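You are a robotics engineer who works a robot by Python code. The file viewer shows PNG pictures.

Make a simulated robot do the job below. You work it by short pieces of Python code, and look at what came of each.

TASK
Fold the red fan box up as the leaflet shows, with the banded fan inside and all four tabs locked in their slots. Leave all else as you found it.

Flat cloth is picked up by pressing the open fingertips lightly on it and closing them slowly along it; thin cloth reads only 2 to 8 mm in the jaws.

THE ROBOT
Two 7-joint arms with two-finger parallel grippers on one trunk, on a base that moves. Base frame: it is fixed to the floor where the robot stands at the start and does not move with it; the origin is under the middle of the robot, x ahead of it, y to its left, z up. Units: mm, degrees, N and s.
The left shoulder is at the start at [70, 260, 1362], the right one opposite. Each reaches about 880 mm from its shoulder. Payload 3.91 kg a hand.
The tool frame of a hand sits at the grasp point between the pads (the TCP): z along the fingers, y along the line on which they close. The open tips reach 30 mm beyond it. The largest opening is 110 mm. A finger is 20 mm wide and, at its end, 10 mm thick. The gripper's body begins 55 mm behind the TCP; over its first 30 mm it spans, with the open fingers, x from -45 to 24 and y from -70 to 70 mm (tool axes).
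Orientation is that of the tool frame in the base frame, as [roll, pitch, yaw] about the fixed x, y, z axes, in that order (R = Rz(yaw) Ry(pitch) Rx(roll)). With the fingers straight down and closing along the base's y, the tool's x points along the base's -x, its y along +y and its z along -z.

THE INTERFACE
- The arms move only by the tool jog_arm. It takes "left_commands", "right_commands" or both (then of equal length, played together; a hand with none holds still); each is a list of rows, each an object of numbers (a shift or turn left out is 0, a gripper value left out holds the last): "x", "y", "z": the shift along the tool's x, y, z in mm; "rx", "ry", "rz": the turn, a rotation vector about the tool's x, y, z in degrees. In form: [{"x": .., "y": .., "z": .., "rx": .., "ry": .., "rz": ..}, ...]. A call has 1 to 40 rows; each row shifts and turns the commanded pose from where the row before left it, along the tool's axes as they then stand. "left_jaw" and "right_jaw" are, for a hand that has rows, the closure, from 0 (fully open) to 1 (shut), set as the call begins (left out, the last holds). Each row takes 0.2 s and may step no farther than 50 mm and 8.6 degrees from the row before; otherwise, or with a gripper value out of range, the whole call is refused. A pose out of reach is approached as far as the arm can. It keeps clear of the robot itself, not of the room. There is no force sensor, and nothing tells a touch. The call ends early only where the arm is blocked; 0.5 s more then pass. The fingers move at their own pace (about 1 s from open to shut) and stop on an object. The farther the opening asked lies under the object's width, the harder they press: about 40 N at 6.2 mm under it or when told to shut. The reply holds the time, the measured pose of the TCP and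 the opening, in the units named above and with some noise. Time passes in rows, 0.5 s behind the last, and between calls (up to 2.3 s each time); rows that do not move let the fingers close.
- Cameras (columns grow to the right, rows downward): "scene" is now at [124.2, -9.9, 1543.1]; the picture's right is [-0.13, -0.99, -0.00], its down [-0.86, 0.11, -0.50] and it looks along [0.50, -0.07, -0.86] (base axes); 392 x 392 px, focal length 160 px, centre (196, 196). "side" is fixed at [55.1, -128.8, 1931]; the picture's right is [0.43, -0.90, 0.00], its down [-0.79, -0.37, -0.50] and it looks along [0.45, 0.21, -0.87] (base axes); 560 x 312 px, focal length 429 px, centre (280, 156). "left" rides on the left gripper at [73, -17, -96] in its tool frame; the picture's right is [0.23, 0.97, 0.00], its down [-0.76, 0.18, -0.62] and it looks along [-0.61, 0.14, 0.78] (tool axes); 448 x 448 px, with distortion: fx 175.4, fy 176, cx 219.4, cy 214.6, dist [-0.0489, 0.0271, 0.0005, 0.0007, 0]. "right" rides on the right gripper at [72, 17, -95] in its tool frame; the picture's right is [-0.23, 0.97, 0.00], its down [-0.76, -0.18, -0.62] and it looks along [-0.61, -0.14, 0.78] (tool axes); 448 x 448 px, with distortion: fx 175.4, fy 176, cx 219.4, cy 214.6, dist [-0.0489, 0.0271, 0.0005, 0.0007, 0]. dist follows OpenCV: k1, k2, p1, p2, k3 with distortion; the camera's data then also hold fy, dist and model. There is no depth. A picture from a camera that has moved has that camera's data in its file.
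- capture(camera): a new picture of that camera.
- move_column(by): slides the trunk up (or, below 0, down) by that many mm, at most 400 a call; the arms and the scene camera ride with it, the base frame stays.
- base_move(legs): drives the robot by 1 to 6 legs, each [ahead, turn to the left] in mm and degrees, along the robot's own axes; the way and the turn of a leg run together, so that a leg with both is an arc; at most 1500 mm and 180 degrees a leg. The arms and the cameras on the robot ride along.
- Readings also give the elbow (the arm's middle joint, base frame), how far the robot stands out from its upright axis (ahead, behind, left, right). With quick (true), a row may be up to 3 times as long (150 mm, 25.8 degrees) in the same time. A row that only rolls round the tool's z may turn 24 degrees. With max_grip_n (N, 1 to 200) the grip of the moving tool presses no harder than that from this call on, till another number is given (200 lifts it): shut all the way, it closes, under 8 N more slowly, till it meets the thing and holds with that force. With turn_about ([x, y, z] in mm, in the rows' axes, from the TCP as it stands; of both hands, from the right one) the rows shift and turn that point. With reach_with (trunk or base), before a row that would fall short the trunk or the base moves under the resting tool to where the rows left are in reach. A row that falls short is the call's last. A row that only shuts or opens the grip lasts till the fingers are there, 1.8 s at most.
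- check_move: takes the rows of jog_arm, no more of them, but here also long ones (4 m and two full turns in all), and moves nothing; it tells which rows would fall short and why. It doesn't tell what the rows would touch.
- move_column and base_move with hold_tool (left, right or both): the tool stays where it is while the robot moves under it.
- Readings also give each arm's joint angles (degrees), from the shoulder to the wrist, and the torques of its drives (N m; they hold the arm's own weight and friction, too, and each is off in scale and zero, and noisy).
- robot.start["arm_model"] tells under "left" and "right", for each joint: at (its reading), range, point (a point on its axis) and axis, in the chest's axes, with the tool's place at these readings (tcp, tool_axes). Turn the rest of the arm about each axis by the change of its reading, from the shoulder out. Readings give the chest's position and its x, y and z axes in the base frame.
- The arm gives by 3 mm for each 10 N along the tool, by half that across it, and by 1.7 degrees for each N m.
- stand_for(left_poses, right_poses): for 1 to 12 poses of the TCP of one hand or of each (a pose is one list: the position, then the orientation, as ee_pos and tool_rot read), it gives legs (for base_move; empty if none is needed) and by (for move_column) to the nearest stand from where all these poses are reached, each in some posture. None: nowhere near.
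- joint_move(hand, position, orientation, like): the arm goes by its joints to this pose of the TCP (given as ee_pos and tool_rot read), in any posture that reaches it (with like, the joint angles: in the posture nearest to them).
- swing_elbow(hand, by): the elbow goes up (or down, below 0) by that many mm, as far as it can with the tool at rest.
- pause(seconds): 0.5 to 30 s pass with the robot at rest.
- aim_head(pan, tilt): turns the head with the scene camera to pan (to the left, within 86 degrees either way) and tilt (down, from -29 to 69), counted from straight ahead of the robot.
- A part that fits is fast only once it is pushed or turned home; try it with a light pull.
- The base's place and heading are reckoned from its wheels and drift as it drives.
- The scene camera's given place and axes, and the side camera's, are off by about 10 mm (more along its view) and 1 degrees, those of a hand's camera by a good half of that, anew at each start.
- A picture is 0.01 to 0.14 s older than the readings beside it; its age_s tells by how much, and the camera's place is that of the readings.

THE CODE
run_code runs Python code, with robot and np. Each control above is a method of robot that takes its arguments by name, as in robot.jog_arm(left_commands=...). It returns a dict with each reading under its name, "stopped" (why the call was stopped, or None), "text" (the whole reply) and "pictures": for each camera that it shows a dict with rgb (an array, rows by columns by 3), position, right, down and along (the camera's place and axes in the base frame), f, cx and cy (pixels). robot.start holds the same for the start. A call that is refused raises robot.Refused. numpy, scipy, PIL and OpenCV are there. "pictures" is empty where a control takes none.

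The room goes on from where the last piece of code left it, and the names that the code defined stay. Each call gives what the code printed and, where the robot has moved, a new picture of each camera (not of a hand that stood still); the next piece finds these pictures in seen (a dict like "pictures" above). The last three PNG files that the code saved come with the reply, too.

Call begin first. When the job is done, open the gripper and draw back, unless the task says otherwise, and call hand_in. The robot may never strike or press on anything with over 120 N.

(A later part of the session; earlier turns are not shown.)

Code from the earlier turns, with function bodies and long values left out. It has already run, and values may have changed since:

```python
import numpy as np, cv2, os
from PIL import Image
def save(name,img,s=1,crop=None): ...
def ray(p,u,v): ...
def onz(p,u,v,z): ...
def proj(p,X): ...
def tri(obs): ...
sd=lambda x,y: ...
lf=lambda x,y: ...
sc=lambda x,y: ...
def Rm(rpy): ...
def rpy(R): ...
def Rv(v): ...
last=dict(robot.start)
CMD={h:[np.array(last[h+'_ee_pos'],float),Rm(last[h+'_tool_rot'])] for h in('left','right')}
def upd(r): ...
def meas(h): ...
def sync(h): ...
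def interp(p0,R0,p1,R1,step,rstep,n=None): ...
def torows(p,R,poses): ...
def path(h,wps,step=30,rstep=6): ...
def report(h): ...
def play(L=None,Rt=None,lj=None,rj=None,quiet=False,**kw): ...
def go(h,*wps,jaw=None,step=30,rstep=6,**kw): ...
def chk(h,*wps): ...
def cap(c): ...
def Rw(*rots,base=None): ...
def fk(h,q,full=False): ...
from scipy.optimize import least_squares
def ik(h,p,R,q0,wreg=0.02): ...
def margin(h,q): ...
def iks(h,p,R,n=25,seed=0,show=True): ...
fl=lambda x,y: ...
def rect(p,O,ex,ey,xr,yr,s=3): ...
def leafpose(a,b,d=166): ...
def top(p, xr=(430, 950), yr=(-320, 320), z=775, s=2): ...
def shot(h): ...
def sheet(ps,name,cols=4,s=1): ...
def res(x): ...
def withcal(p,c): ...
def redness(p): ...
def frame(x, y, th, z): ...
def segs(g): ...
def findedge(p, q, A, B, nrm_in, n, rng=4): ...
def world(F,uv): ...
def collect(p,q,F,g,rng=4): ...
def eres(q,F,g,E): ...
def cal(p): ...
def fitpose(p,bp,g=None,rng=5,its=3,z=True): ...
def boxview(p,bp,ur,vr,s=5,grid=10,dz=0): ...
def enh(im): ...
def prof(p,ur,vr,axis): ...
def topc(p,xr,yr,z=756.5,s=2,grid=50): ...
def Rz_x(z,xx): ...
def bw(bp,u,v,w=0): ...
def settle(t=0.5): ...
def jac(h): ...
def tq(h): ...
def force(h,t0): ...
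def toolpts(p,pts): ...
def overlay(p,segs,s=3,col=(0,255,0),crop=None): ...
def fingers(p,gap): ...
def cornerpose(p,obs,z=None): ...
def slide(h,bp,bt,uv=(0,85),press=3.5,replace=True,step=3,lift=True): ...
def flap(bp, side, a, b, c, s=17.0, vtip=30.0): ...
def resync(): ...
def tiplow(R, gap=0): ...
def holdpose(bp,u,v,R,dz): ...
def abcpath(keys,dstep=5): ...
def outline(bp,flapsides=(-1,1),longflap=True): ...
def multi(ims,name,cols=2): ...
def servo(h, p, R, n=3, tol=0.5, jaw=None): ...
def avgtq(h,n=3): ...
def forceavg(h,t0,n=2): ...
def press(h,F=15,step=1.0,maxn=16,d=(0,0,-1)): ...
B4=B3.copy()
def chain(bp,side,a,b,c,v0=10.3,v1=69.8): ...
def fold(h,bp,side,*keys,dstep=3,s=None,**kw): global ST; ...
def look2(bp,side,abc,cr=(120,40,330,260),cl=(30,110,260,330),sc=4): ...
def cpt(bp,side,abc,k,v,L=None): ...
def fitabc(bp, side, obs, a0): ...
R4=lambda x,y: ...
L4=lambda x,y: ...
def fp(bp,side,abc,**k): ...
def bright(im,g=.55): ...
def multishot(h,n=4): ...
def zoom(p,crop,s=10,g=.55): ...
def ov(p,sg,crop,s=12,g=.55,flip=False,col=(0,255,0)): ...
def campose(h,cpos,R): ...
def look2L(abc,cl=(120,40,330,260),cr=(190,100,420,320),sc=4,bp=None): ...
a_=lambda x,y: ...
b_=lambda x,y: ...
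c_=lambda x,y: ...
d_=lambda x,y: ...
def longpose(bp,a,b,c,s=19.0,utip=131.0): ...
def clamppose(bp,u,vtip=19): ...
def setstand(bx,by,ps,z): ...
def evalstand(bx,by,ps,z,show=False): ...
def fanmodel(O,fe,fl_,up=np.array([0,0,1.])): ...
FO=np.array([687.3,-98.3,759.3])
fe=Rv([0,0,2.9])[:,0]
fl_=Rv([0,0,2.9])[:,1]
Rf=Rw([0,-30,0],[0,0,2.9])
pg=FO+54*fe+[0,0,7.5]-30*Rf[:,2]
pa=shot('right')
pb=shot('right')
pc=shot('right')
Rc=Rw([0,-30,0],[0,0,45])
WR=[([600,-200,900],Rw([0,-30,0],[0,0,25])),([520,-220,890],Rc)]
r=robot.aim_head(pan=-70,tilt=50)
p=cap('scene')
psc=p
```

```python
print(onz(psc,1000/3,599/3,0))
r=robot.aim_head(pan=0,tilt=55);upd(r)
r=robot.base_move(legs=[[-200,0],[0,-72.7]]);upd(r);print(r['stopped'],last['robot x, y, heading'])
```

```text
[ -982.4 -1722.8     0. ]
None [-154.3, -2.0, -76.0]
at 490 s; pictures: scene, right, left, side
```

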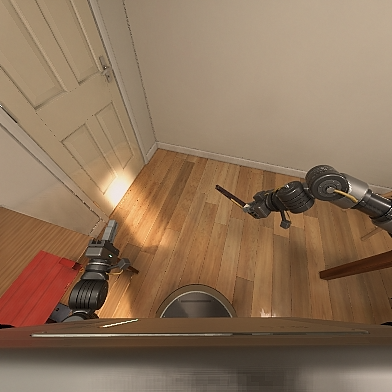

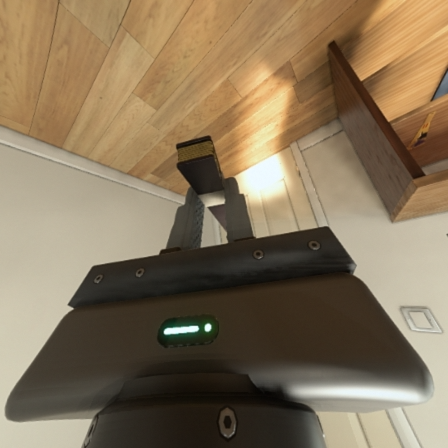

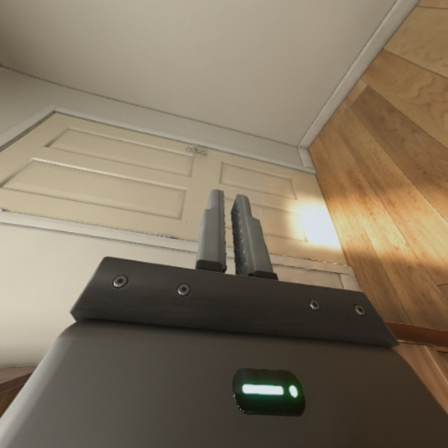

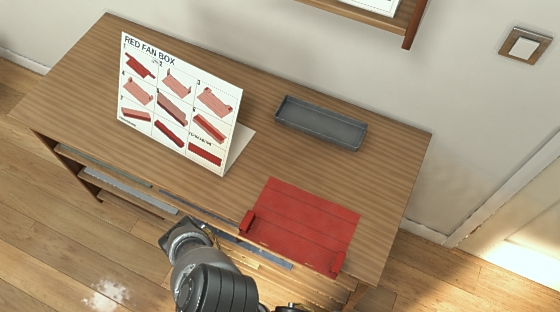

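```python
r=robot.base_move(legs=[[0,3],[640,0]]);upd(r);print(r['stopped'],last['robot x, y, heading'])
hd=last['robot x, y, heading'][2]
r=robot.base_move(legs=[[0,(45-hd)*0.97]]);upd(r);print(r['stopped'],last['robot x, y, heading']);resync()
```

```text
None [26.8, -615.7, -72.7]
None [29.8, -615.9, 42.4]
left pos [ 105.7 -152.5  919.2] err [0. 0. 0.] roterr [0. 0. 0.] gap 10.0 q [-31.6  29.2 -26.8 128.4  36.9  -2.3  97.8]
right pos [ 528.8 -456.6  889. ] err [0. 0. 0.] roterr [0. 0. 0.] gap 20.8 q [ 48.6  48.8 -61.9 118.8 -65.2 -31.5  93.6]
[29.8, -615.9, 42.4] [29.3, -615.4, 1262.5]
at 501 s; pictures: scene, right, left, side
```

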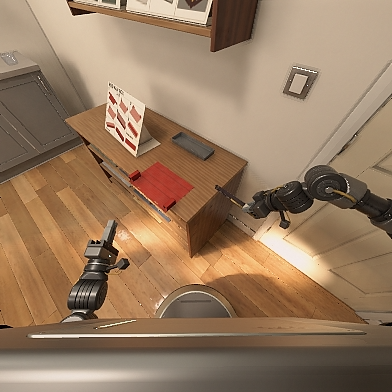

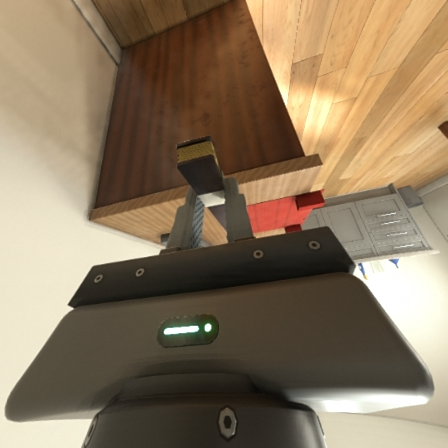

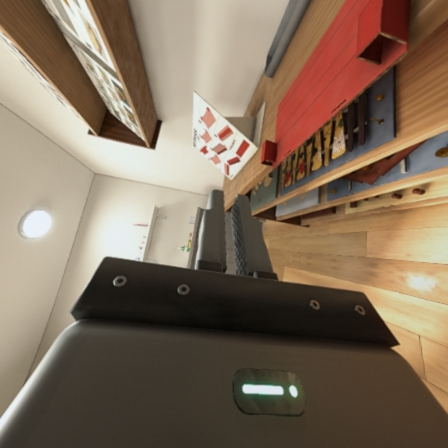

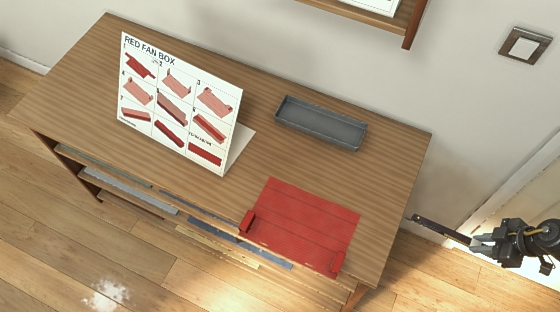

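```python
def fitsegs(ps,bp,SG,rng=5,its=4,freez=False,ret=False):
    # SG: list of (a,b,inward) in (u,v); fits x,y,heading (and z)
    bp=np.array(bp,float)
    for it in range(its):
        F=frame(*bp);EE=[]
        for p in ps:
            q=cal(p);E=[]
            for a,b,m in SG:
                a=np.array(a,float);b=np.array(b,float)
                for t,uv,n in findedge(p,q,world(F,a),world(F,b),m[0]*F[1]+m[1]*F[2],max(2,int(np.linalg.norm(b-a)/5)),rng): E.append((*(a+(b-a)*t),*uv,*n))
            EE.append((q,np.array(E).reshape(-1,6)))
        def f(y):
            F=frame(*y[:3],y[3] if freez else bp[3])
            return np.concatenate([((proj(q,world(F,E[:,:2]))-E[:,2:4])*E[:,4:6]).sum(1) for q,E in EE if len(E)])
        s=least_squares(f,bp if freez else bp[:3],loss='soft_l1',f_scale=.5);bp[:len(s.x)]=s.x
    print('fit',bp.round(2).tolist(),[len(E) for q,E in EE],np.std(s.fun).round(2));return bp
SGF=[((-145,0),(145,0),(0,1)),((-145,208.3),(-90,208.3),(0,-1)),((-45,208.3),(45,208.3),(0,-1)),((90,208.3),(145,208.3),(0,-1)),((148.7,80),(148.7,205),(-1,0)),((-148.7,80),(-148.7,205),(1,0))]
def boxmodel(bp,longflap=True): return outline(bp,(),longflap)+chain(bp,1,90,90,90)+chain(bp,-1,90,90,90)
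def deskedges(D):
    # D: corner x, y and heading
    O=np.array([D[0],D[1],759.3]);R=Rv([0,0,D[2]]);return [[O+R@[0,600,0],O,O+R@[540,0,0]]]
DK=np.array([388,-260,-0.7])
Rput=Rw([0,-30,0],[0,0,90])
w=([470,-130,900],Rw([0,-15,0],[0,0,80]))
r=chk('right',w)
go('right',w,step=25,rstep=4);settle();p=shot('right');pl=shot('left')
multi([overlay(p,boxmodel(B4)+deskedges(DK),3,crop=(0,0,448,260))],'a.png',1)
multi([overlay(pl,boxmodel(B4)+deskedges(DK),3,crop=(200,0,448,260))],'b.png',1)
```

```text
every row is in reach
right pos [ 472.1 -130.4  900.8] err [ 2.1 -0.4  0.8] roterr [0.1 0.2 0.5] gap 20.8 q [ 77.9 -15.6 -84.2  26.4 -67.8 -13.4  89.1]
at 505 s; pictures: scene, right, side, a.png, b.png
```

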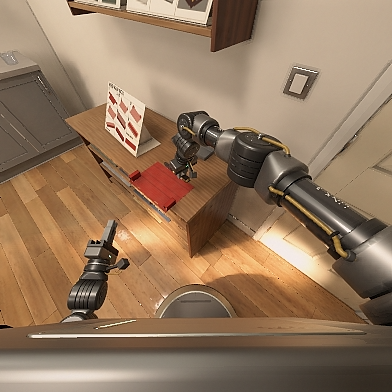

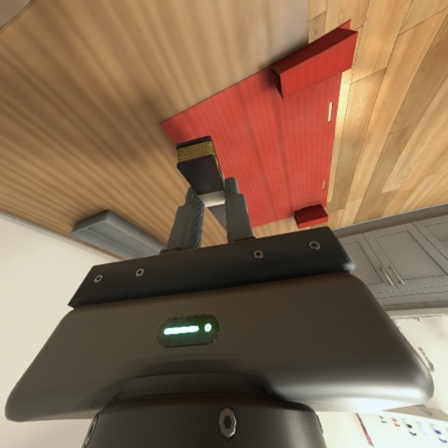

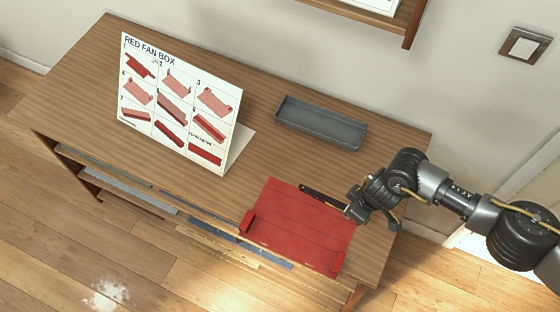

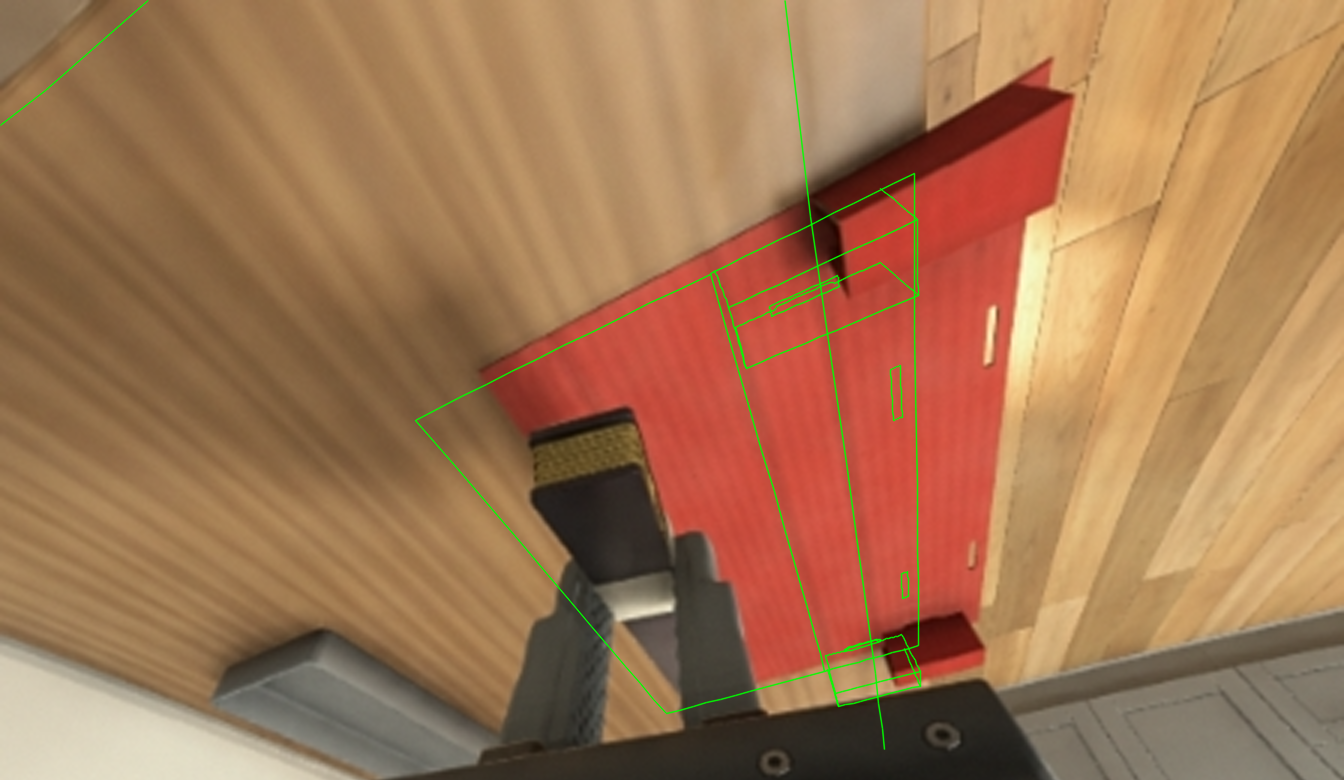

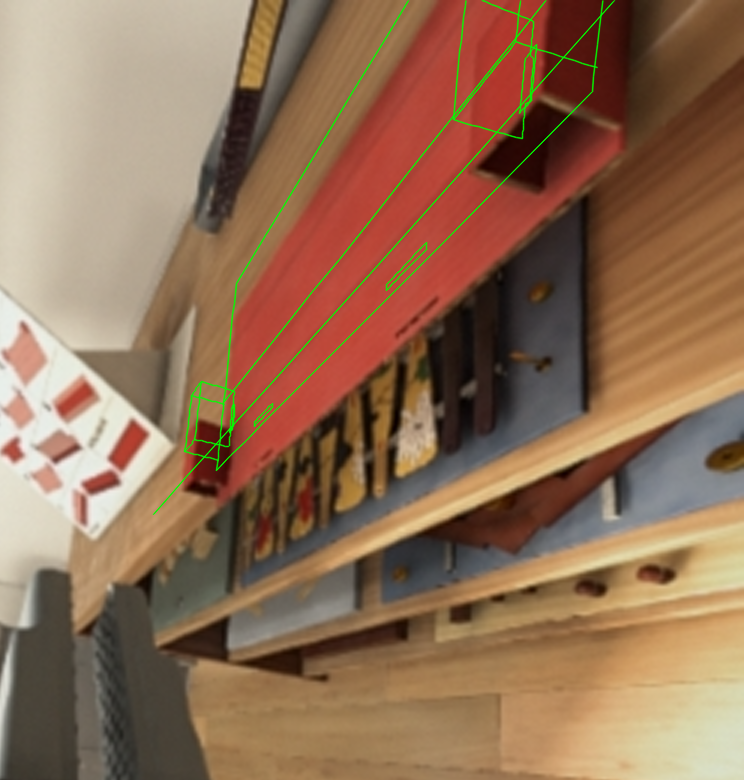

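```python
k3=lambda x,y:(x/3-.33,y/3-.33)
b=cornerpose(p,[((148.7,208.3),k3(481,370)),((148.8,0),k3(1051,58)),((70,8.3),k3(990,336)),((-70,8.3),k3(971,555))],761.0);print(b)
B5=fitsegs([p],b,SGF);fitsegs([p],b,SGF,freez=True)
def mapframe(Bold,Bnew):
    R=Rv([0,0,Bnew[2]-Bold[2]]);t=np.r_[Bnew[:2],0]-R@np.r_[Bold[:2],0];return R,t
Rm_,tm_=mapframe(B4,B5)
DK=np.r_[(Rm_@[388,-260,0]+tm_)[:2],-0.7+B5[2]-B4[2]];print(DK)
multi([overlay(p,boxmodel(B5)+deskedges(DK),3,crop=(0,0,448,260))],'a.png',1)
multi([overlay(pl,boxmodel(B5)+deskedges(DK),3,crop=(200,0,448,260))],'b.png',1)
```

```text
[317.4  -9.1   0.2 761. ]
fit [317.75, -8.34, 0.14, 761.0] [84] 0.62
fit [317.38, -8.3, 0.27, 759.99] [83] 0.35
[ 351.9 -267.9    0.1]
at 505 s; pictures: a.png, b.png
```

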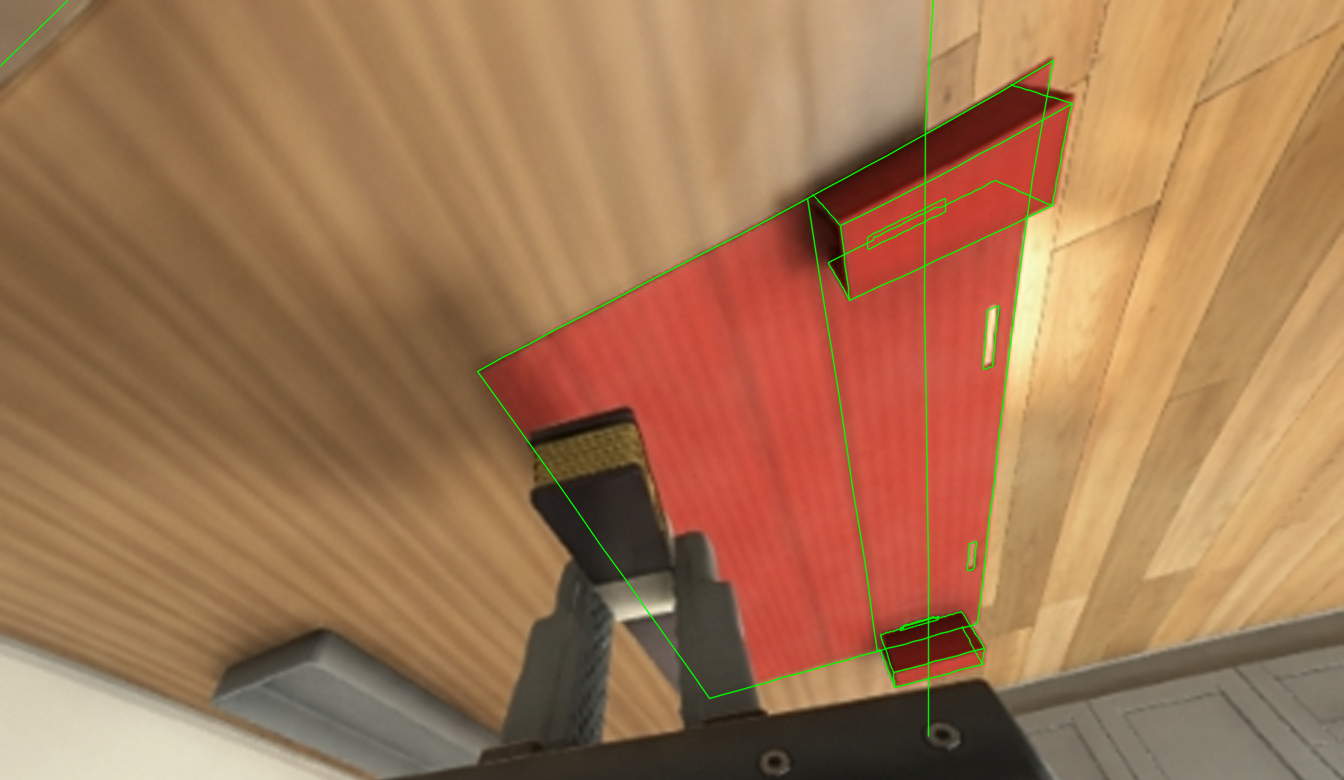

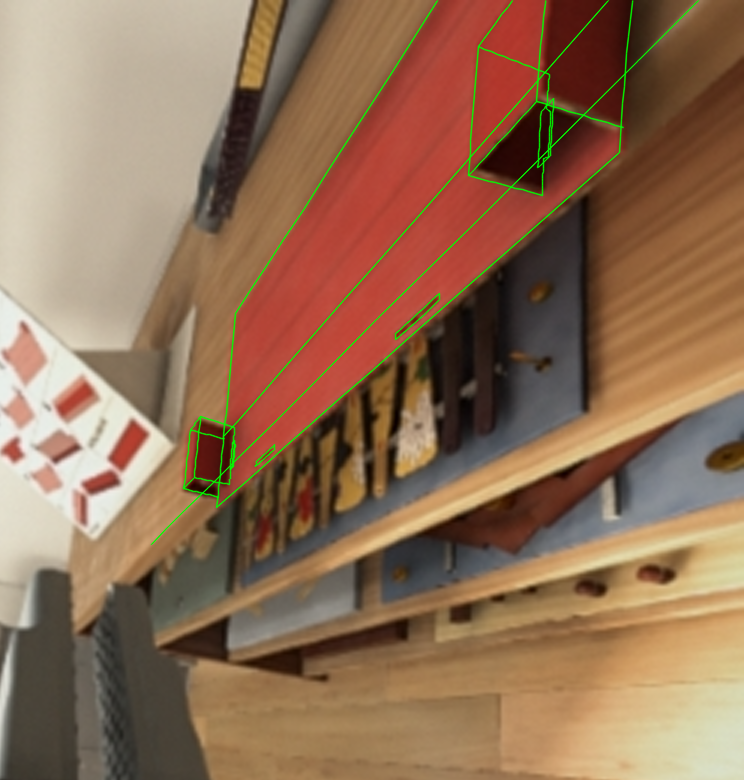

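```python
B5=np.array([317.5,-8.3,0.2,760.7]);DK=np.array([351.7,-268,0.15])
BC=np.array([351.5-24,-143.5,0.15,760.7])
UC=103
go('right',([440,-230,890],Rput),step=25,rstep=4)
w0=clamppose(B5,UC,-25)
r=chk('left',(w0[0]+[-30,0,60],w0[1]),w0,clamppose(B5,UC,19),clamppose(BC,UC,19))
if 'every row' in r['text']:
    go('left',(w0[0]+[-30,0,60],w0[1]),w0,jaw=0.8,step=20);settle();report('left')
    pl=shot('left')
    Image.fromarray(overlay(pl,boxmodel(B5)+deskedges(DK)+fingers(pl,22),4,crop=(100,0,350,260))).save('a.png')
```

```text
right pos [ 438.2 -231.2  890.1] err [-1.8 -1.2  0.1] roterr [-0.   0.2  0.2] gap 20.8 q [ 65.4  14.2 -79.   89.3 -61.6 -33.2  99.9]
every row is in reach
left pos [ 263.8 -110.9  762.3] err [0.9 0.6 2.6] roterr [ 0.2 -0.3  0.3] gap 22.0 q [  6.2  30.9 -39.7  73.4   0.2  32.8 117.6]
left pos [ 263.8 -110.7  762. ] err [0.9 0.8 2.3] roterr [ 0.1 -0.2 -0.2] gap 22.0 q [  6.5  31.1 -39.9  73.1  -0.2  33.2 117.7]
at 510 s; pictures: scene, right, left, side, a.png
```

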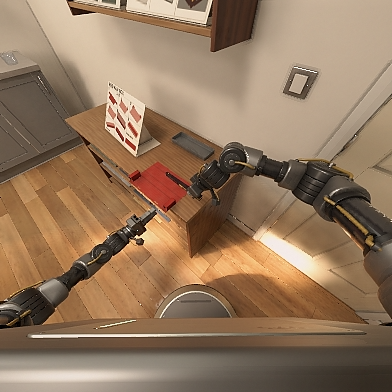

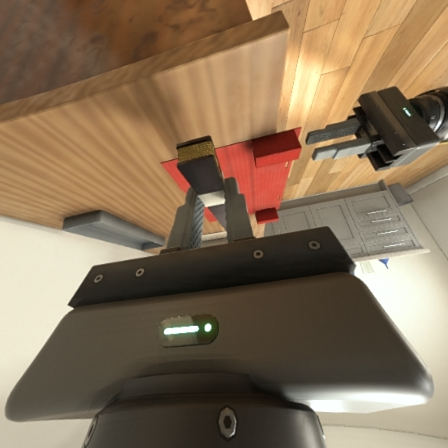

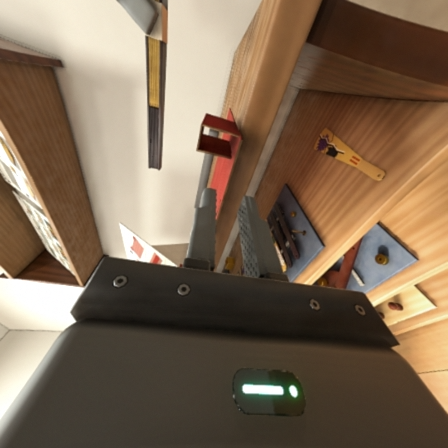

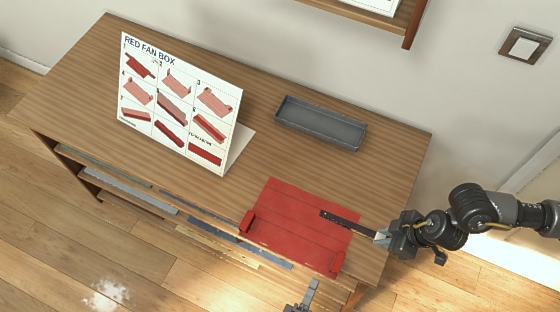

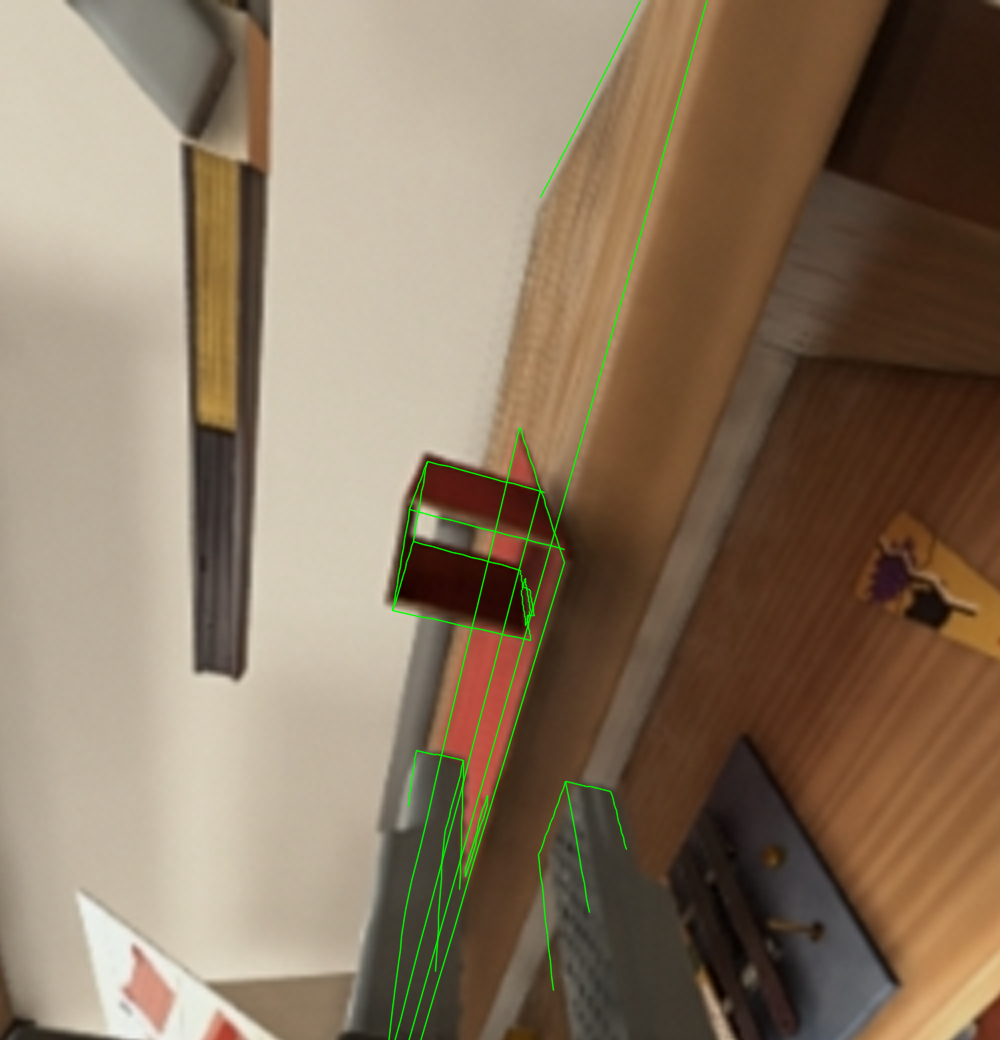

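```python
OFL=np.array([-0.8,-0.5,-1.5])
w=clamppose(B5,UC,19);go('left',w[0]+OFL,step=5);tl1=avgtq('left',2);print(meas('left')[0]-w[0])
pa=shot('left')
play(L=[tuple(CMD['left'])]*8,lj=1,max_grip_n=30);print(forceavg('left',tl1))
pb=shot('left')
w=clamppose(BC,UC,19);go('left',(w[0]+OFL,w[1]),step=6);settle();report('left');print(forceavg('left',tl1))
pc=shot('left');p=shot('right')
multi([overlay(k,boxmodel(b_)+deskedges(DK),3,crop=(150,20,330,260)) for k,b_ in((pa,B5),(pb,B5),(pc,BC))],'a.png',3)
multi([overlay(p,boxmodel(BC)+deskedges(DK),3,crop=(0,0,448,260))],'b.png',1)
```

```text
left pos [ 307.3 -111.3  758.2] err [1.2 0.5 0. ] roterr [ 0.1 -0.3 -0.2] gap 22.0 q [ 11.2  26.7 -41.1  68.   -1.6  32.3 116.5]
[-0.7 -0.5 -0.3]
left pos [ 305.5 -112.2  761. ] err [-0.6 -0.4  2.8] roterr [ 0.  -0.3 -0.2] gap 1.3 q [ 11.1  26.8 -41.   68.4  -1.7  32.  116.6]
[-0.2  0.7  2.8]
left pos [ 316.  -247.2  760.2] err [ 0.  -0.2  2. ] roterr [ 0.  -0.6  0.2] gap 1.3 q [  1.3  20.8 -45.5  81.2   5.6  22.1 107.5]
left pos [ 316.  -247.4  760.1] err [ 0.  -0.4  1.9] roterr [ 0.  -0.6  0.2] gap 1.3 q [  1.3  20.8 -45.5  81.2   5.6  22.1 107.5]
[-0.6  7.8  5.9]
at 523 s; pictures: scene, left, side, a.png, b.png
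```

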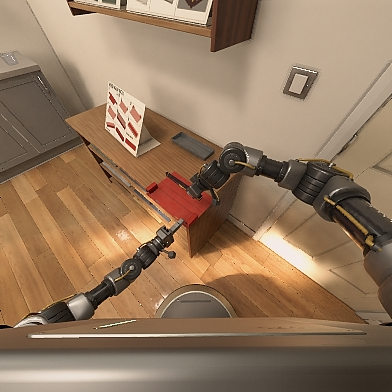

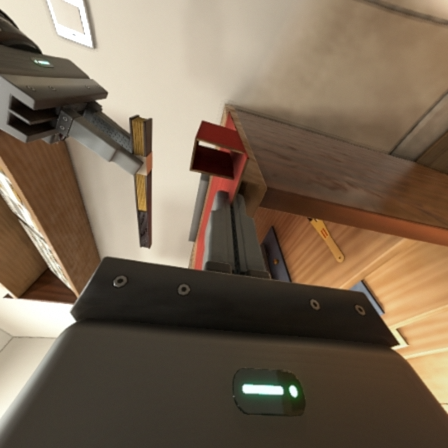

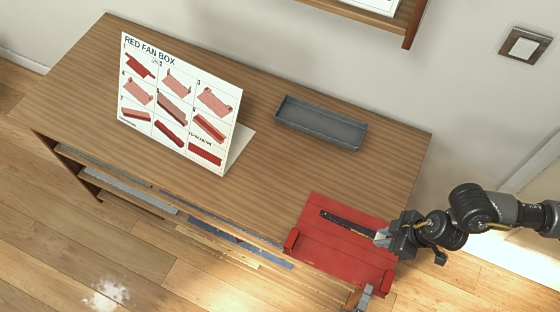

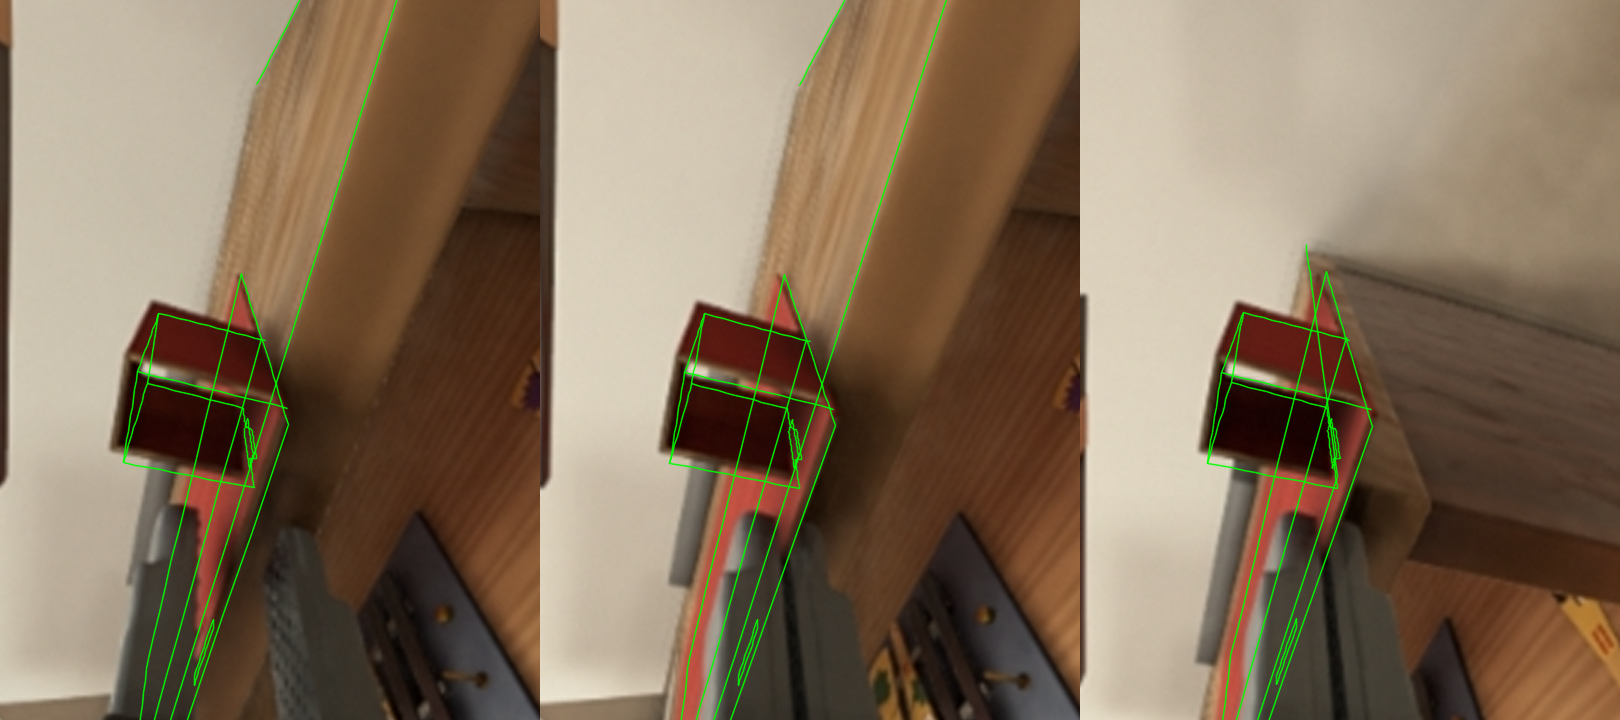

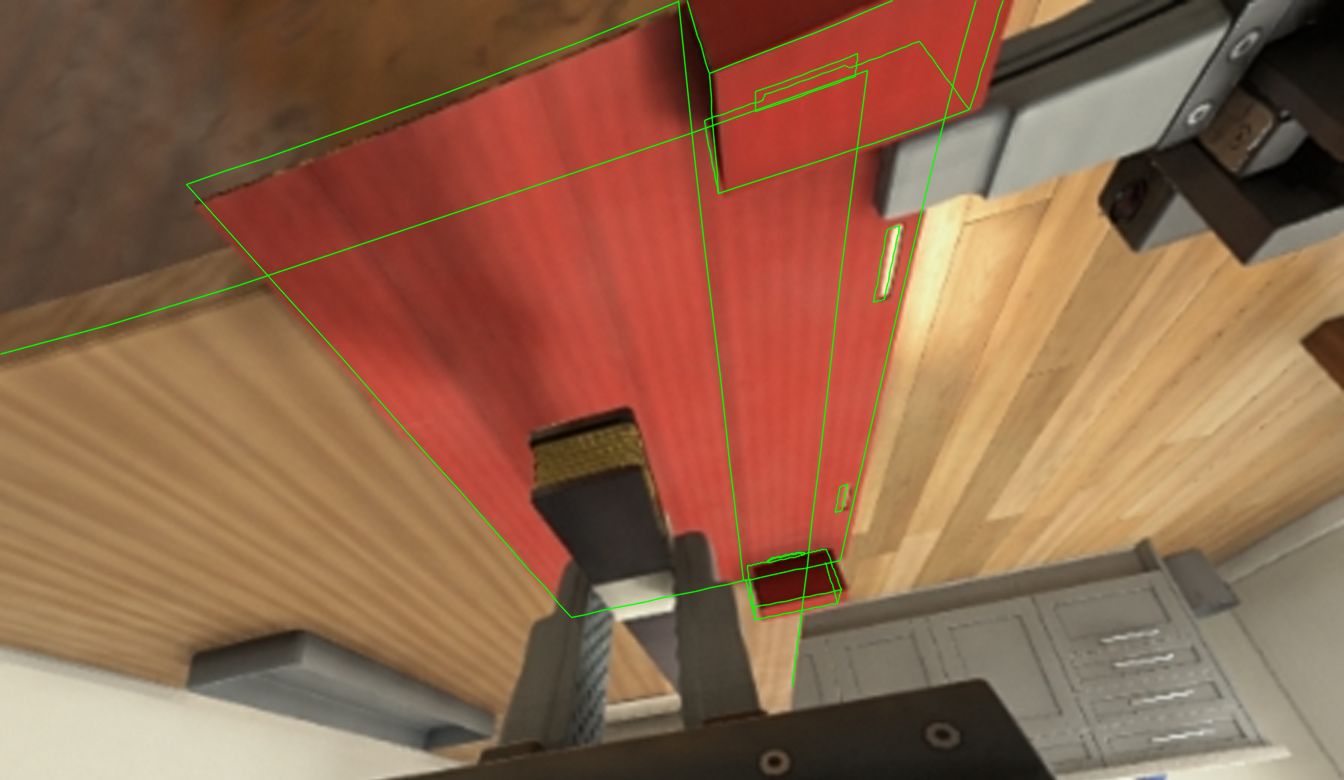

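```python
tl1=avgtq('left',2)
go('left',CMD['left'][0]+[0,0,1.2],quiet=True);print(forceavg('left',tl1))
go('left',CMD['left'][0]+[0,-4.5,0],step=1.5);go('left',CMD['left'][0]+[0,0.8,0],quiet=True);print(forceavg('left',tl1))
ps=[]
for w in[([450,-250,880],Rw([0,-20,0],[0,0,90])),([400,-260,890],Rw([0,-20,0],[0,0,80]))]:
    go('right',w,step=15,rstep=4);settle();ps.append(shot('right'))
b0=BC.copy();b0[1]-=1;b0[2]+=.8
for k in ps: fitsegs([k],b0,SGF,rng=7,freez=True)
B6=fitsegs(ps,b0,SGF,rng=7,freez=True)
multi([overlay(k,boxmodel(B6)+deskedges(DK),3,crop=(0,0,448,220)) for k in ps],'b.png',1)
```

```text
[ 1.8 -1.7 -3.9]
left pos [ 316.6 -250.8  759.4] err [ 0.6  0.7 -0. ] roterr [ 0.  -0.3  0.2] gap 1.3 q [  1.7  21.2 -47.3  81.6   7.3  21.5 108.2]
[ 1.3 -1.4 -2.6]
right pos [ 449.4 -249.7  881.5] err [-0.6  0.3  1.5] roterr [ 0.  -0.   0.3] gap 20.8 q [ 68.2  11.3 -79.9  83.6 -72.1 -28.3 104. ]
right pos [ 399.7 -260.4  889. ] err [-0.3 -0.4 -1. ] roterr [-0.1  0.2 -0. ] gap 20.8 q [ 74.6   7.5 -91.7  92.9 -71.6 -29.4 131.7]
fit [327.71, -147.9, 0.85, 761.69] [88] 0.43
fit [328.21, -146.68, 0.67, 761.23] [98] 0.84
fit [327.98, -147.36, 0.77, 761.58] [88, 98] 0.73
at 531 s; pictures: scene, right, left, side, b.png
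```

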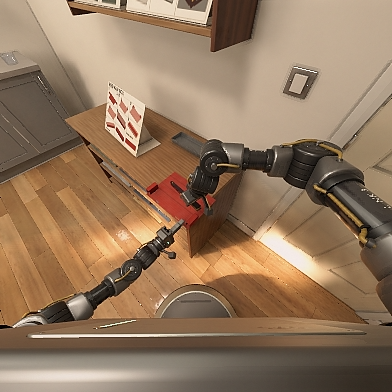

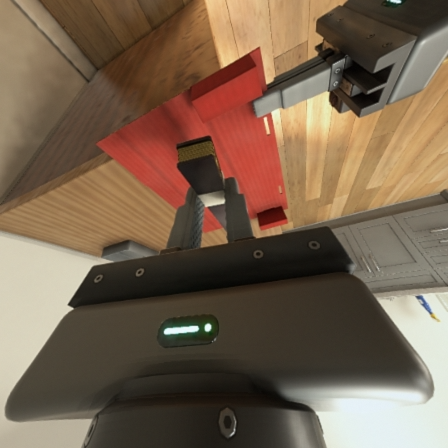

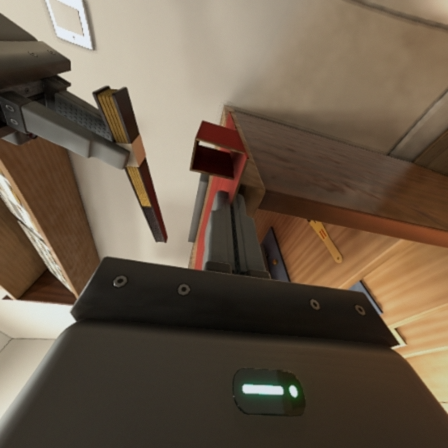

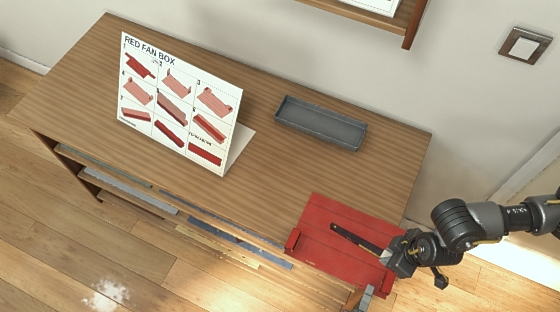

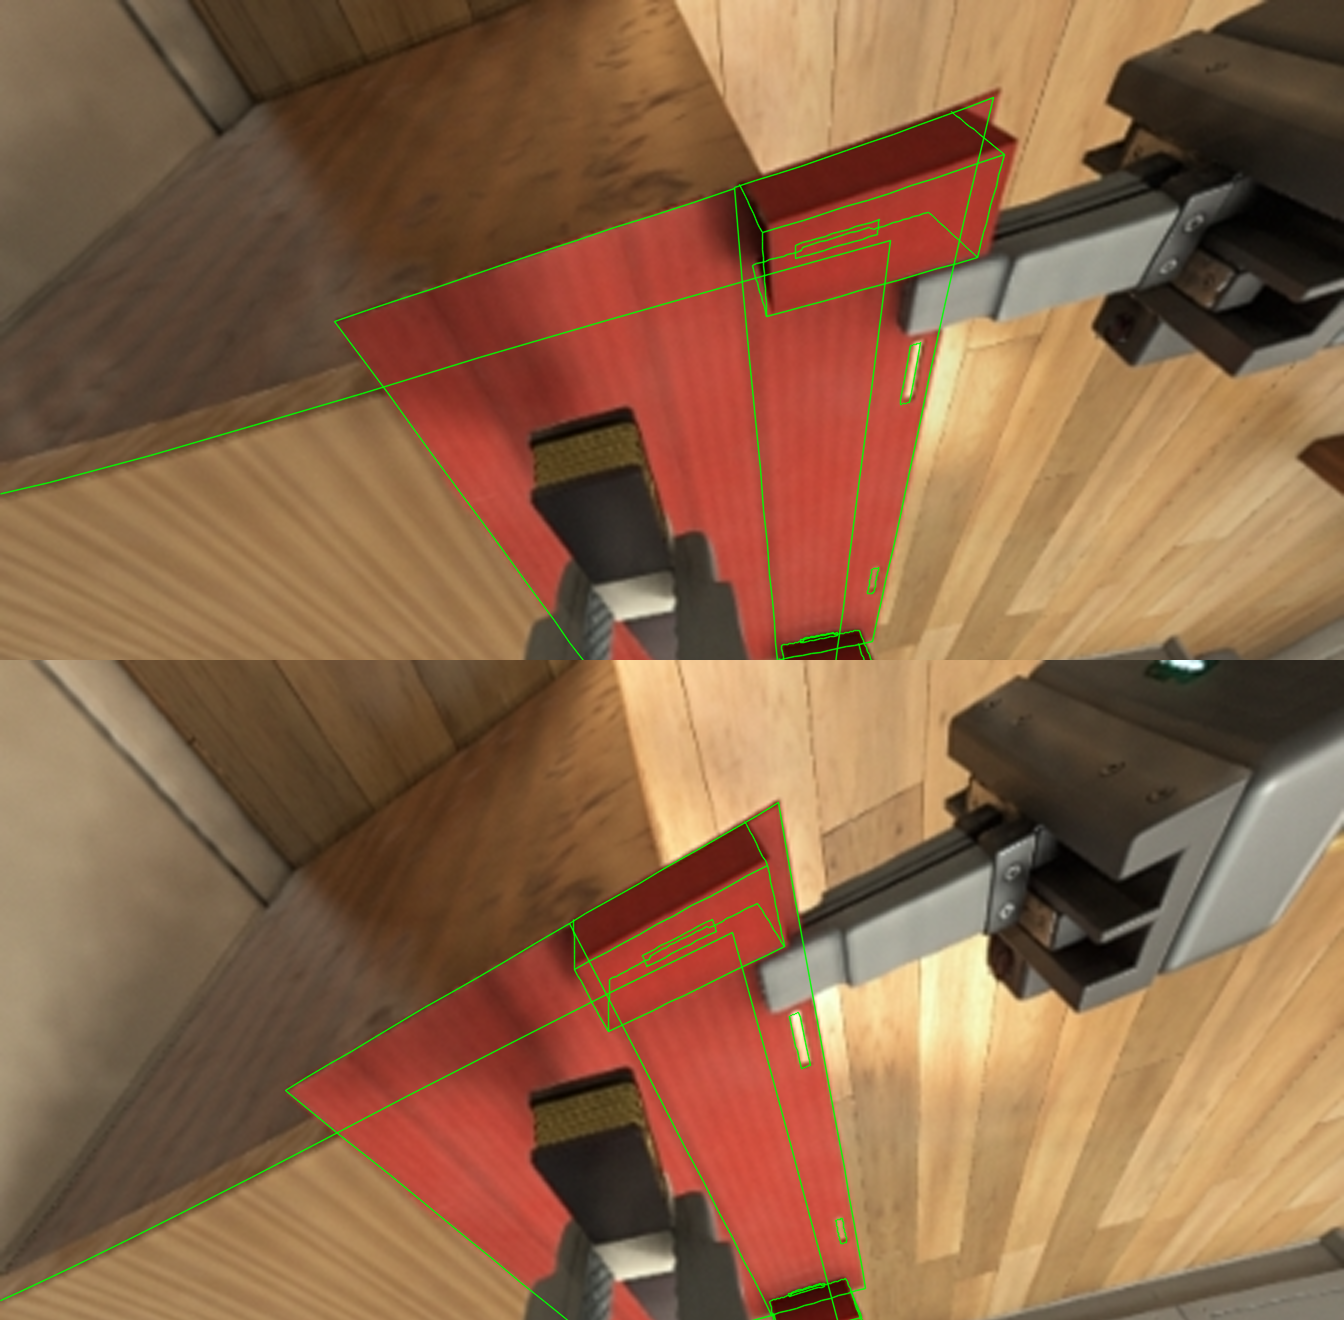

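```python
B6[3]=761.2
Rput=Rw([0,-30,0],[0,0,90+B6[2]])
pt=bw(B6,65.3,45,33.9)
chk('right',(pt+[0,0,45],Rput),pt)
go('right',(pt+[0,0,60],Rput),step=15,rstep=4);go('right',pt+[0,0,22],step=6);settle();report('right')
O_,eu_,ev_=frame(*B6)
def faninhand():
    m,M=meas('right');dR=M@Rput.T
    return fanmodel(m+dR@(40.2*eu_-np.array([0,0,33.9])),dR@-eu_,dR@-ev_,dR@np.array([0,0,1.]))
p=shot('right');pl=shot('left')
multi([overlay(p,boxmodel(B6)+faninhand(),3,crop=(100,0,380,260)),overlay(pl,boxmodel(B6)+faninhand(),4,crop=(90,70,300,270))],'a.png')
```

```text
every row is in reach
right pos [ 375.1 -212.2  855.3] err [ 1.3 -0.1  0.2] roterr [ 0.  -0.   0.2] gap 20.8 q [ 69.5   6.5 -95.3  87.3 -50.8 -32.7 107.6]
right pos [ 374.1 -213.5  816. ] err [ 0.3 -1.4 -1.1] roterr [-0.   0.1  0.3] gap 20.8 q [ 65.8   6.1 -97.2  82.9 -45.1 -32.8 101.9]
right pos [ 374.  -213.4  816.3] err [ 0.2 -1.3 -0.8] roterr [-0.   0.1  0.3] gap 20.8 q [ 65.8   6.1 -97.2  82.9 -45.1 -32.8 101.9]
at 535 s; pictures: scene, right, side, a.png
```

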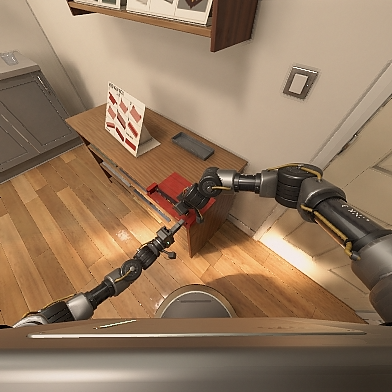

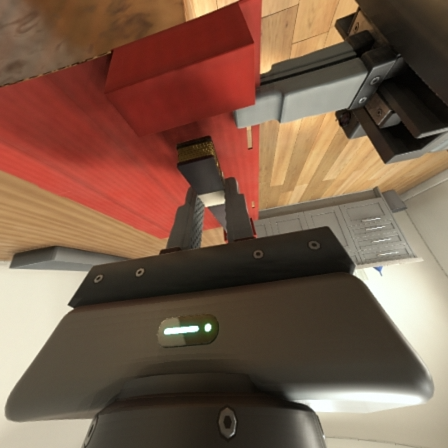

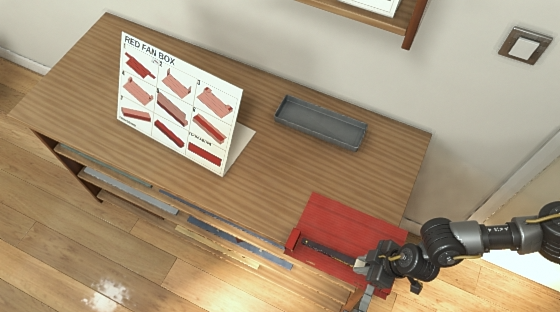

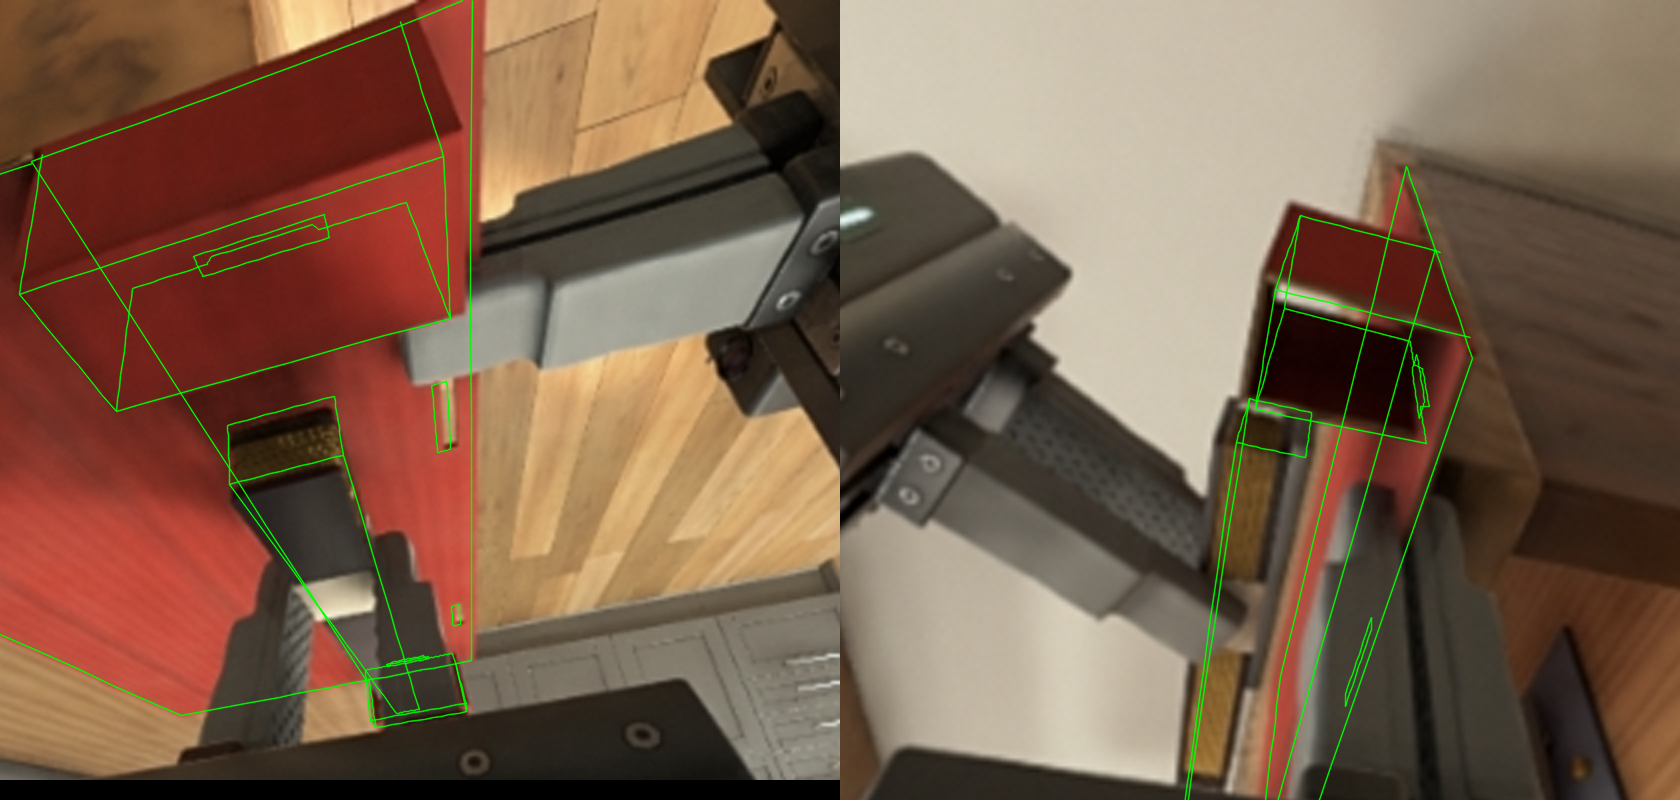

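```python
go('right',pt+[0,0,5],step=4);tr2=avgtq('right',2)
ps_=cap('side');im1=zoom(ps_,(270,190,410,310),6,.8)
for i in range(7):
    go('right',CMD['right'][0]-[0,0,1],quiet=True);f=forceavg('right',tr2,1);print(CMD['right'][0][2],meas('right')[0],f)
    if f[2]>2.5: break
pl=shot('left')
multi([im1,overlay(pl,boxmodel(B6),4,crop=(90,70,300,270))],'a.png')
```

```text
right pos [ 372.4 -211.   801.2] err [-1.4  1.1  1.1] roterr [-0.   0.1  0.3] gap 20.8 q [ 64.2   5.6 -98.1  80.4 -42.4 -32.5  99.3]
799.1 [ 372.7 -211.1  799.9] [ 0.4 -1.9  1.4]
798.1 [ 373.5 -210.9  798.7] [ 0.2 -1.5  1.4]
797.1 [ 373.4 -211.5  797.2] [ 0.3 -0.2  1. ]
796.1 [ 372.3 -211.4  797.2] [-0.3 -1.5  0.7]
795.1 [ 372.3 -211.3  796.7] [ 0.5 -1.5  3.7]
at 543 s; pictures: scene, right, side, a.png
```

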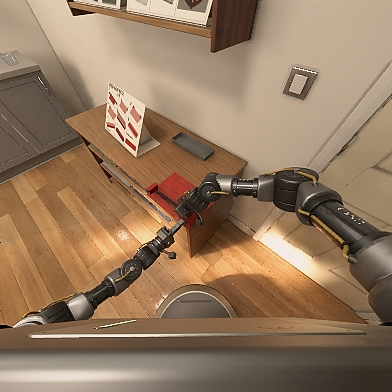

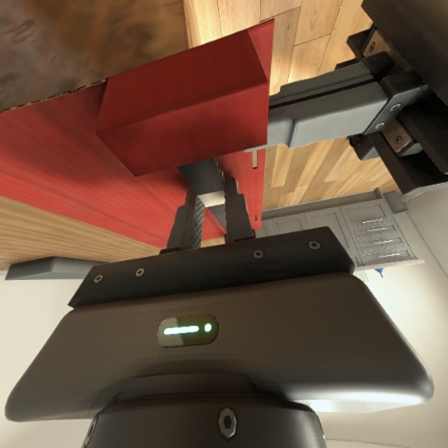

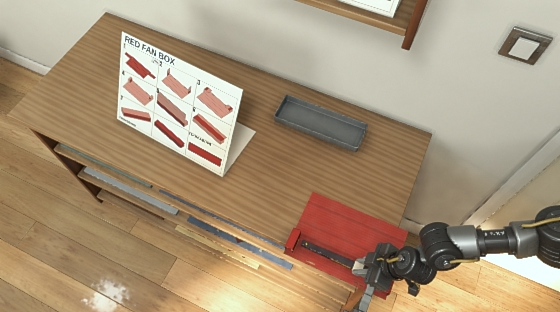

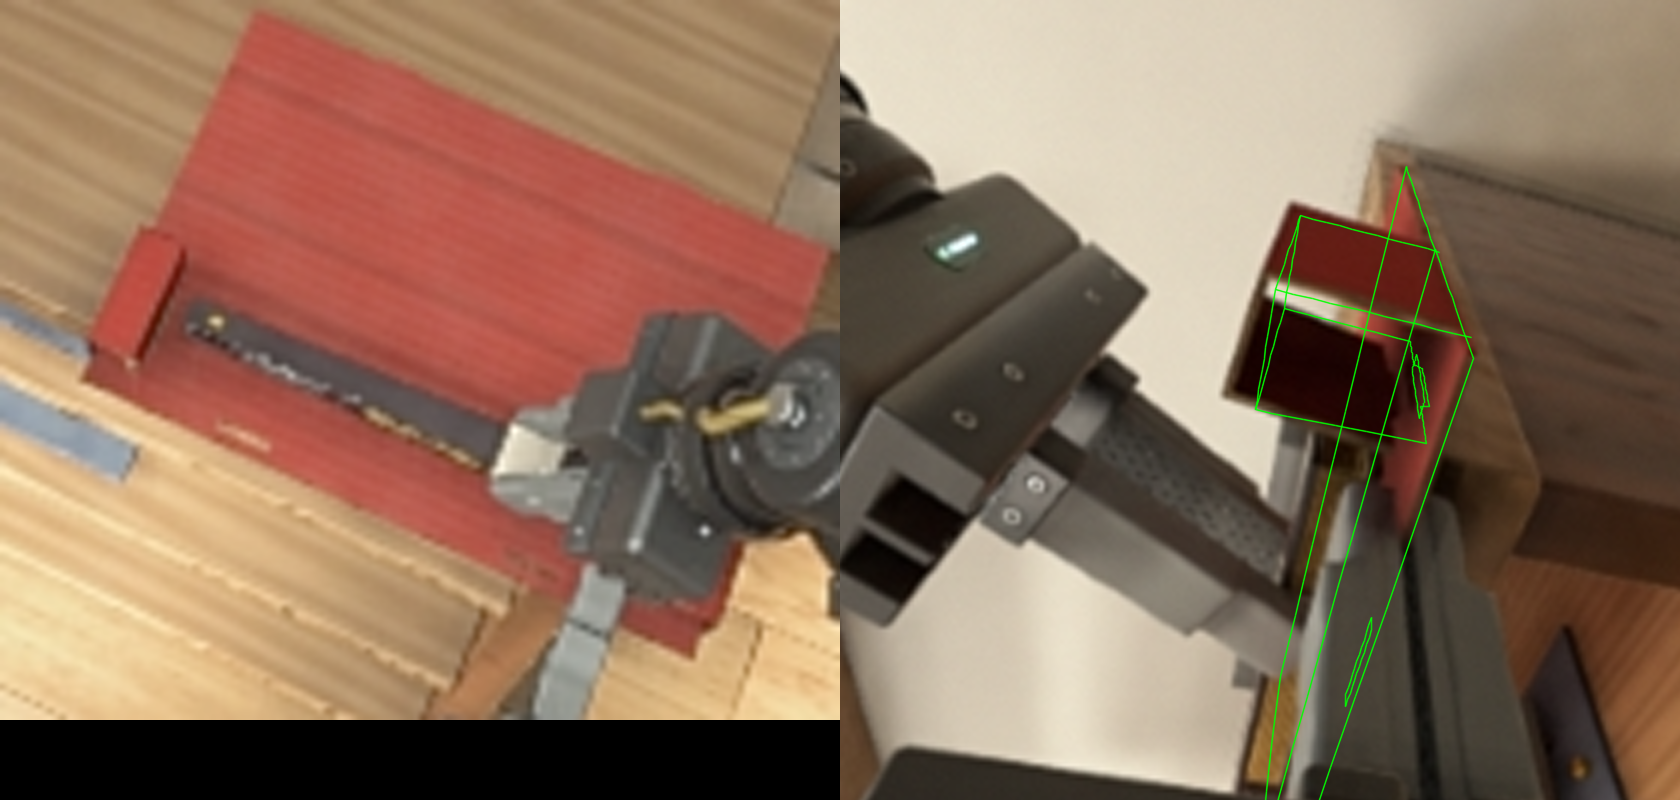

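```python
CRl=(170,105,260,200)
plN=multishot('left');settle(3);plN2=multishot('left')
multi([zoom(pc,CRl,7),zoom(plN,CRl,7),zoom(plN2,CRl,7)],'a.png',3)
Image.fromarray(zoom(plN,(0,0,300,260),4,.7)).save('b.png')
```

```text
at 546 s; pictures: scene, side, a.png, b.png
```

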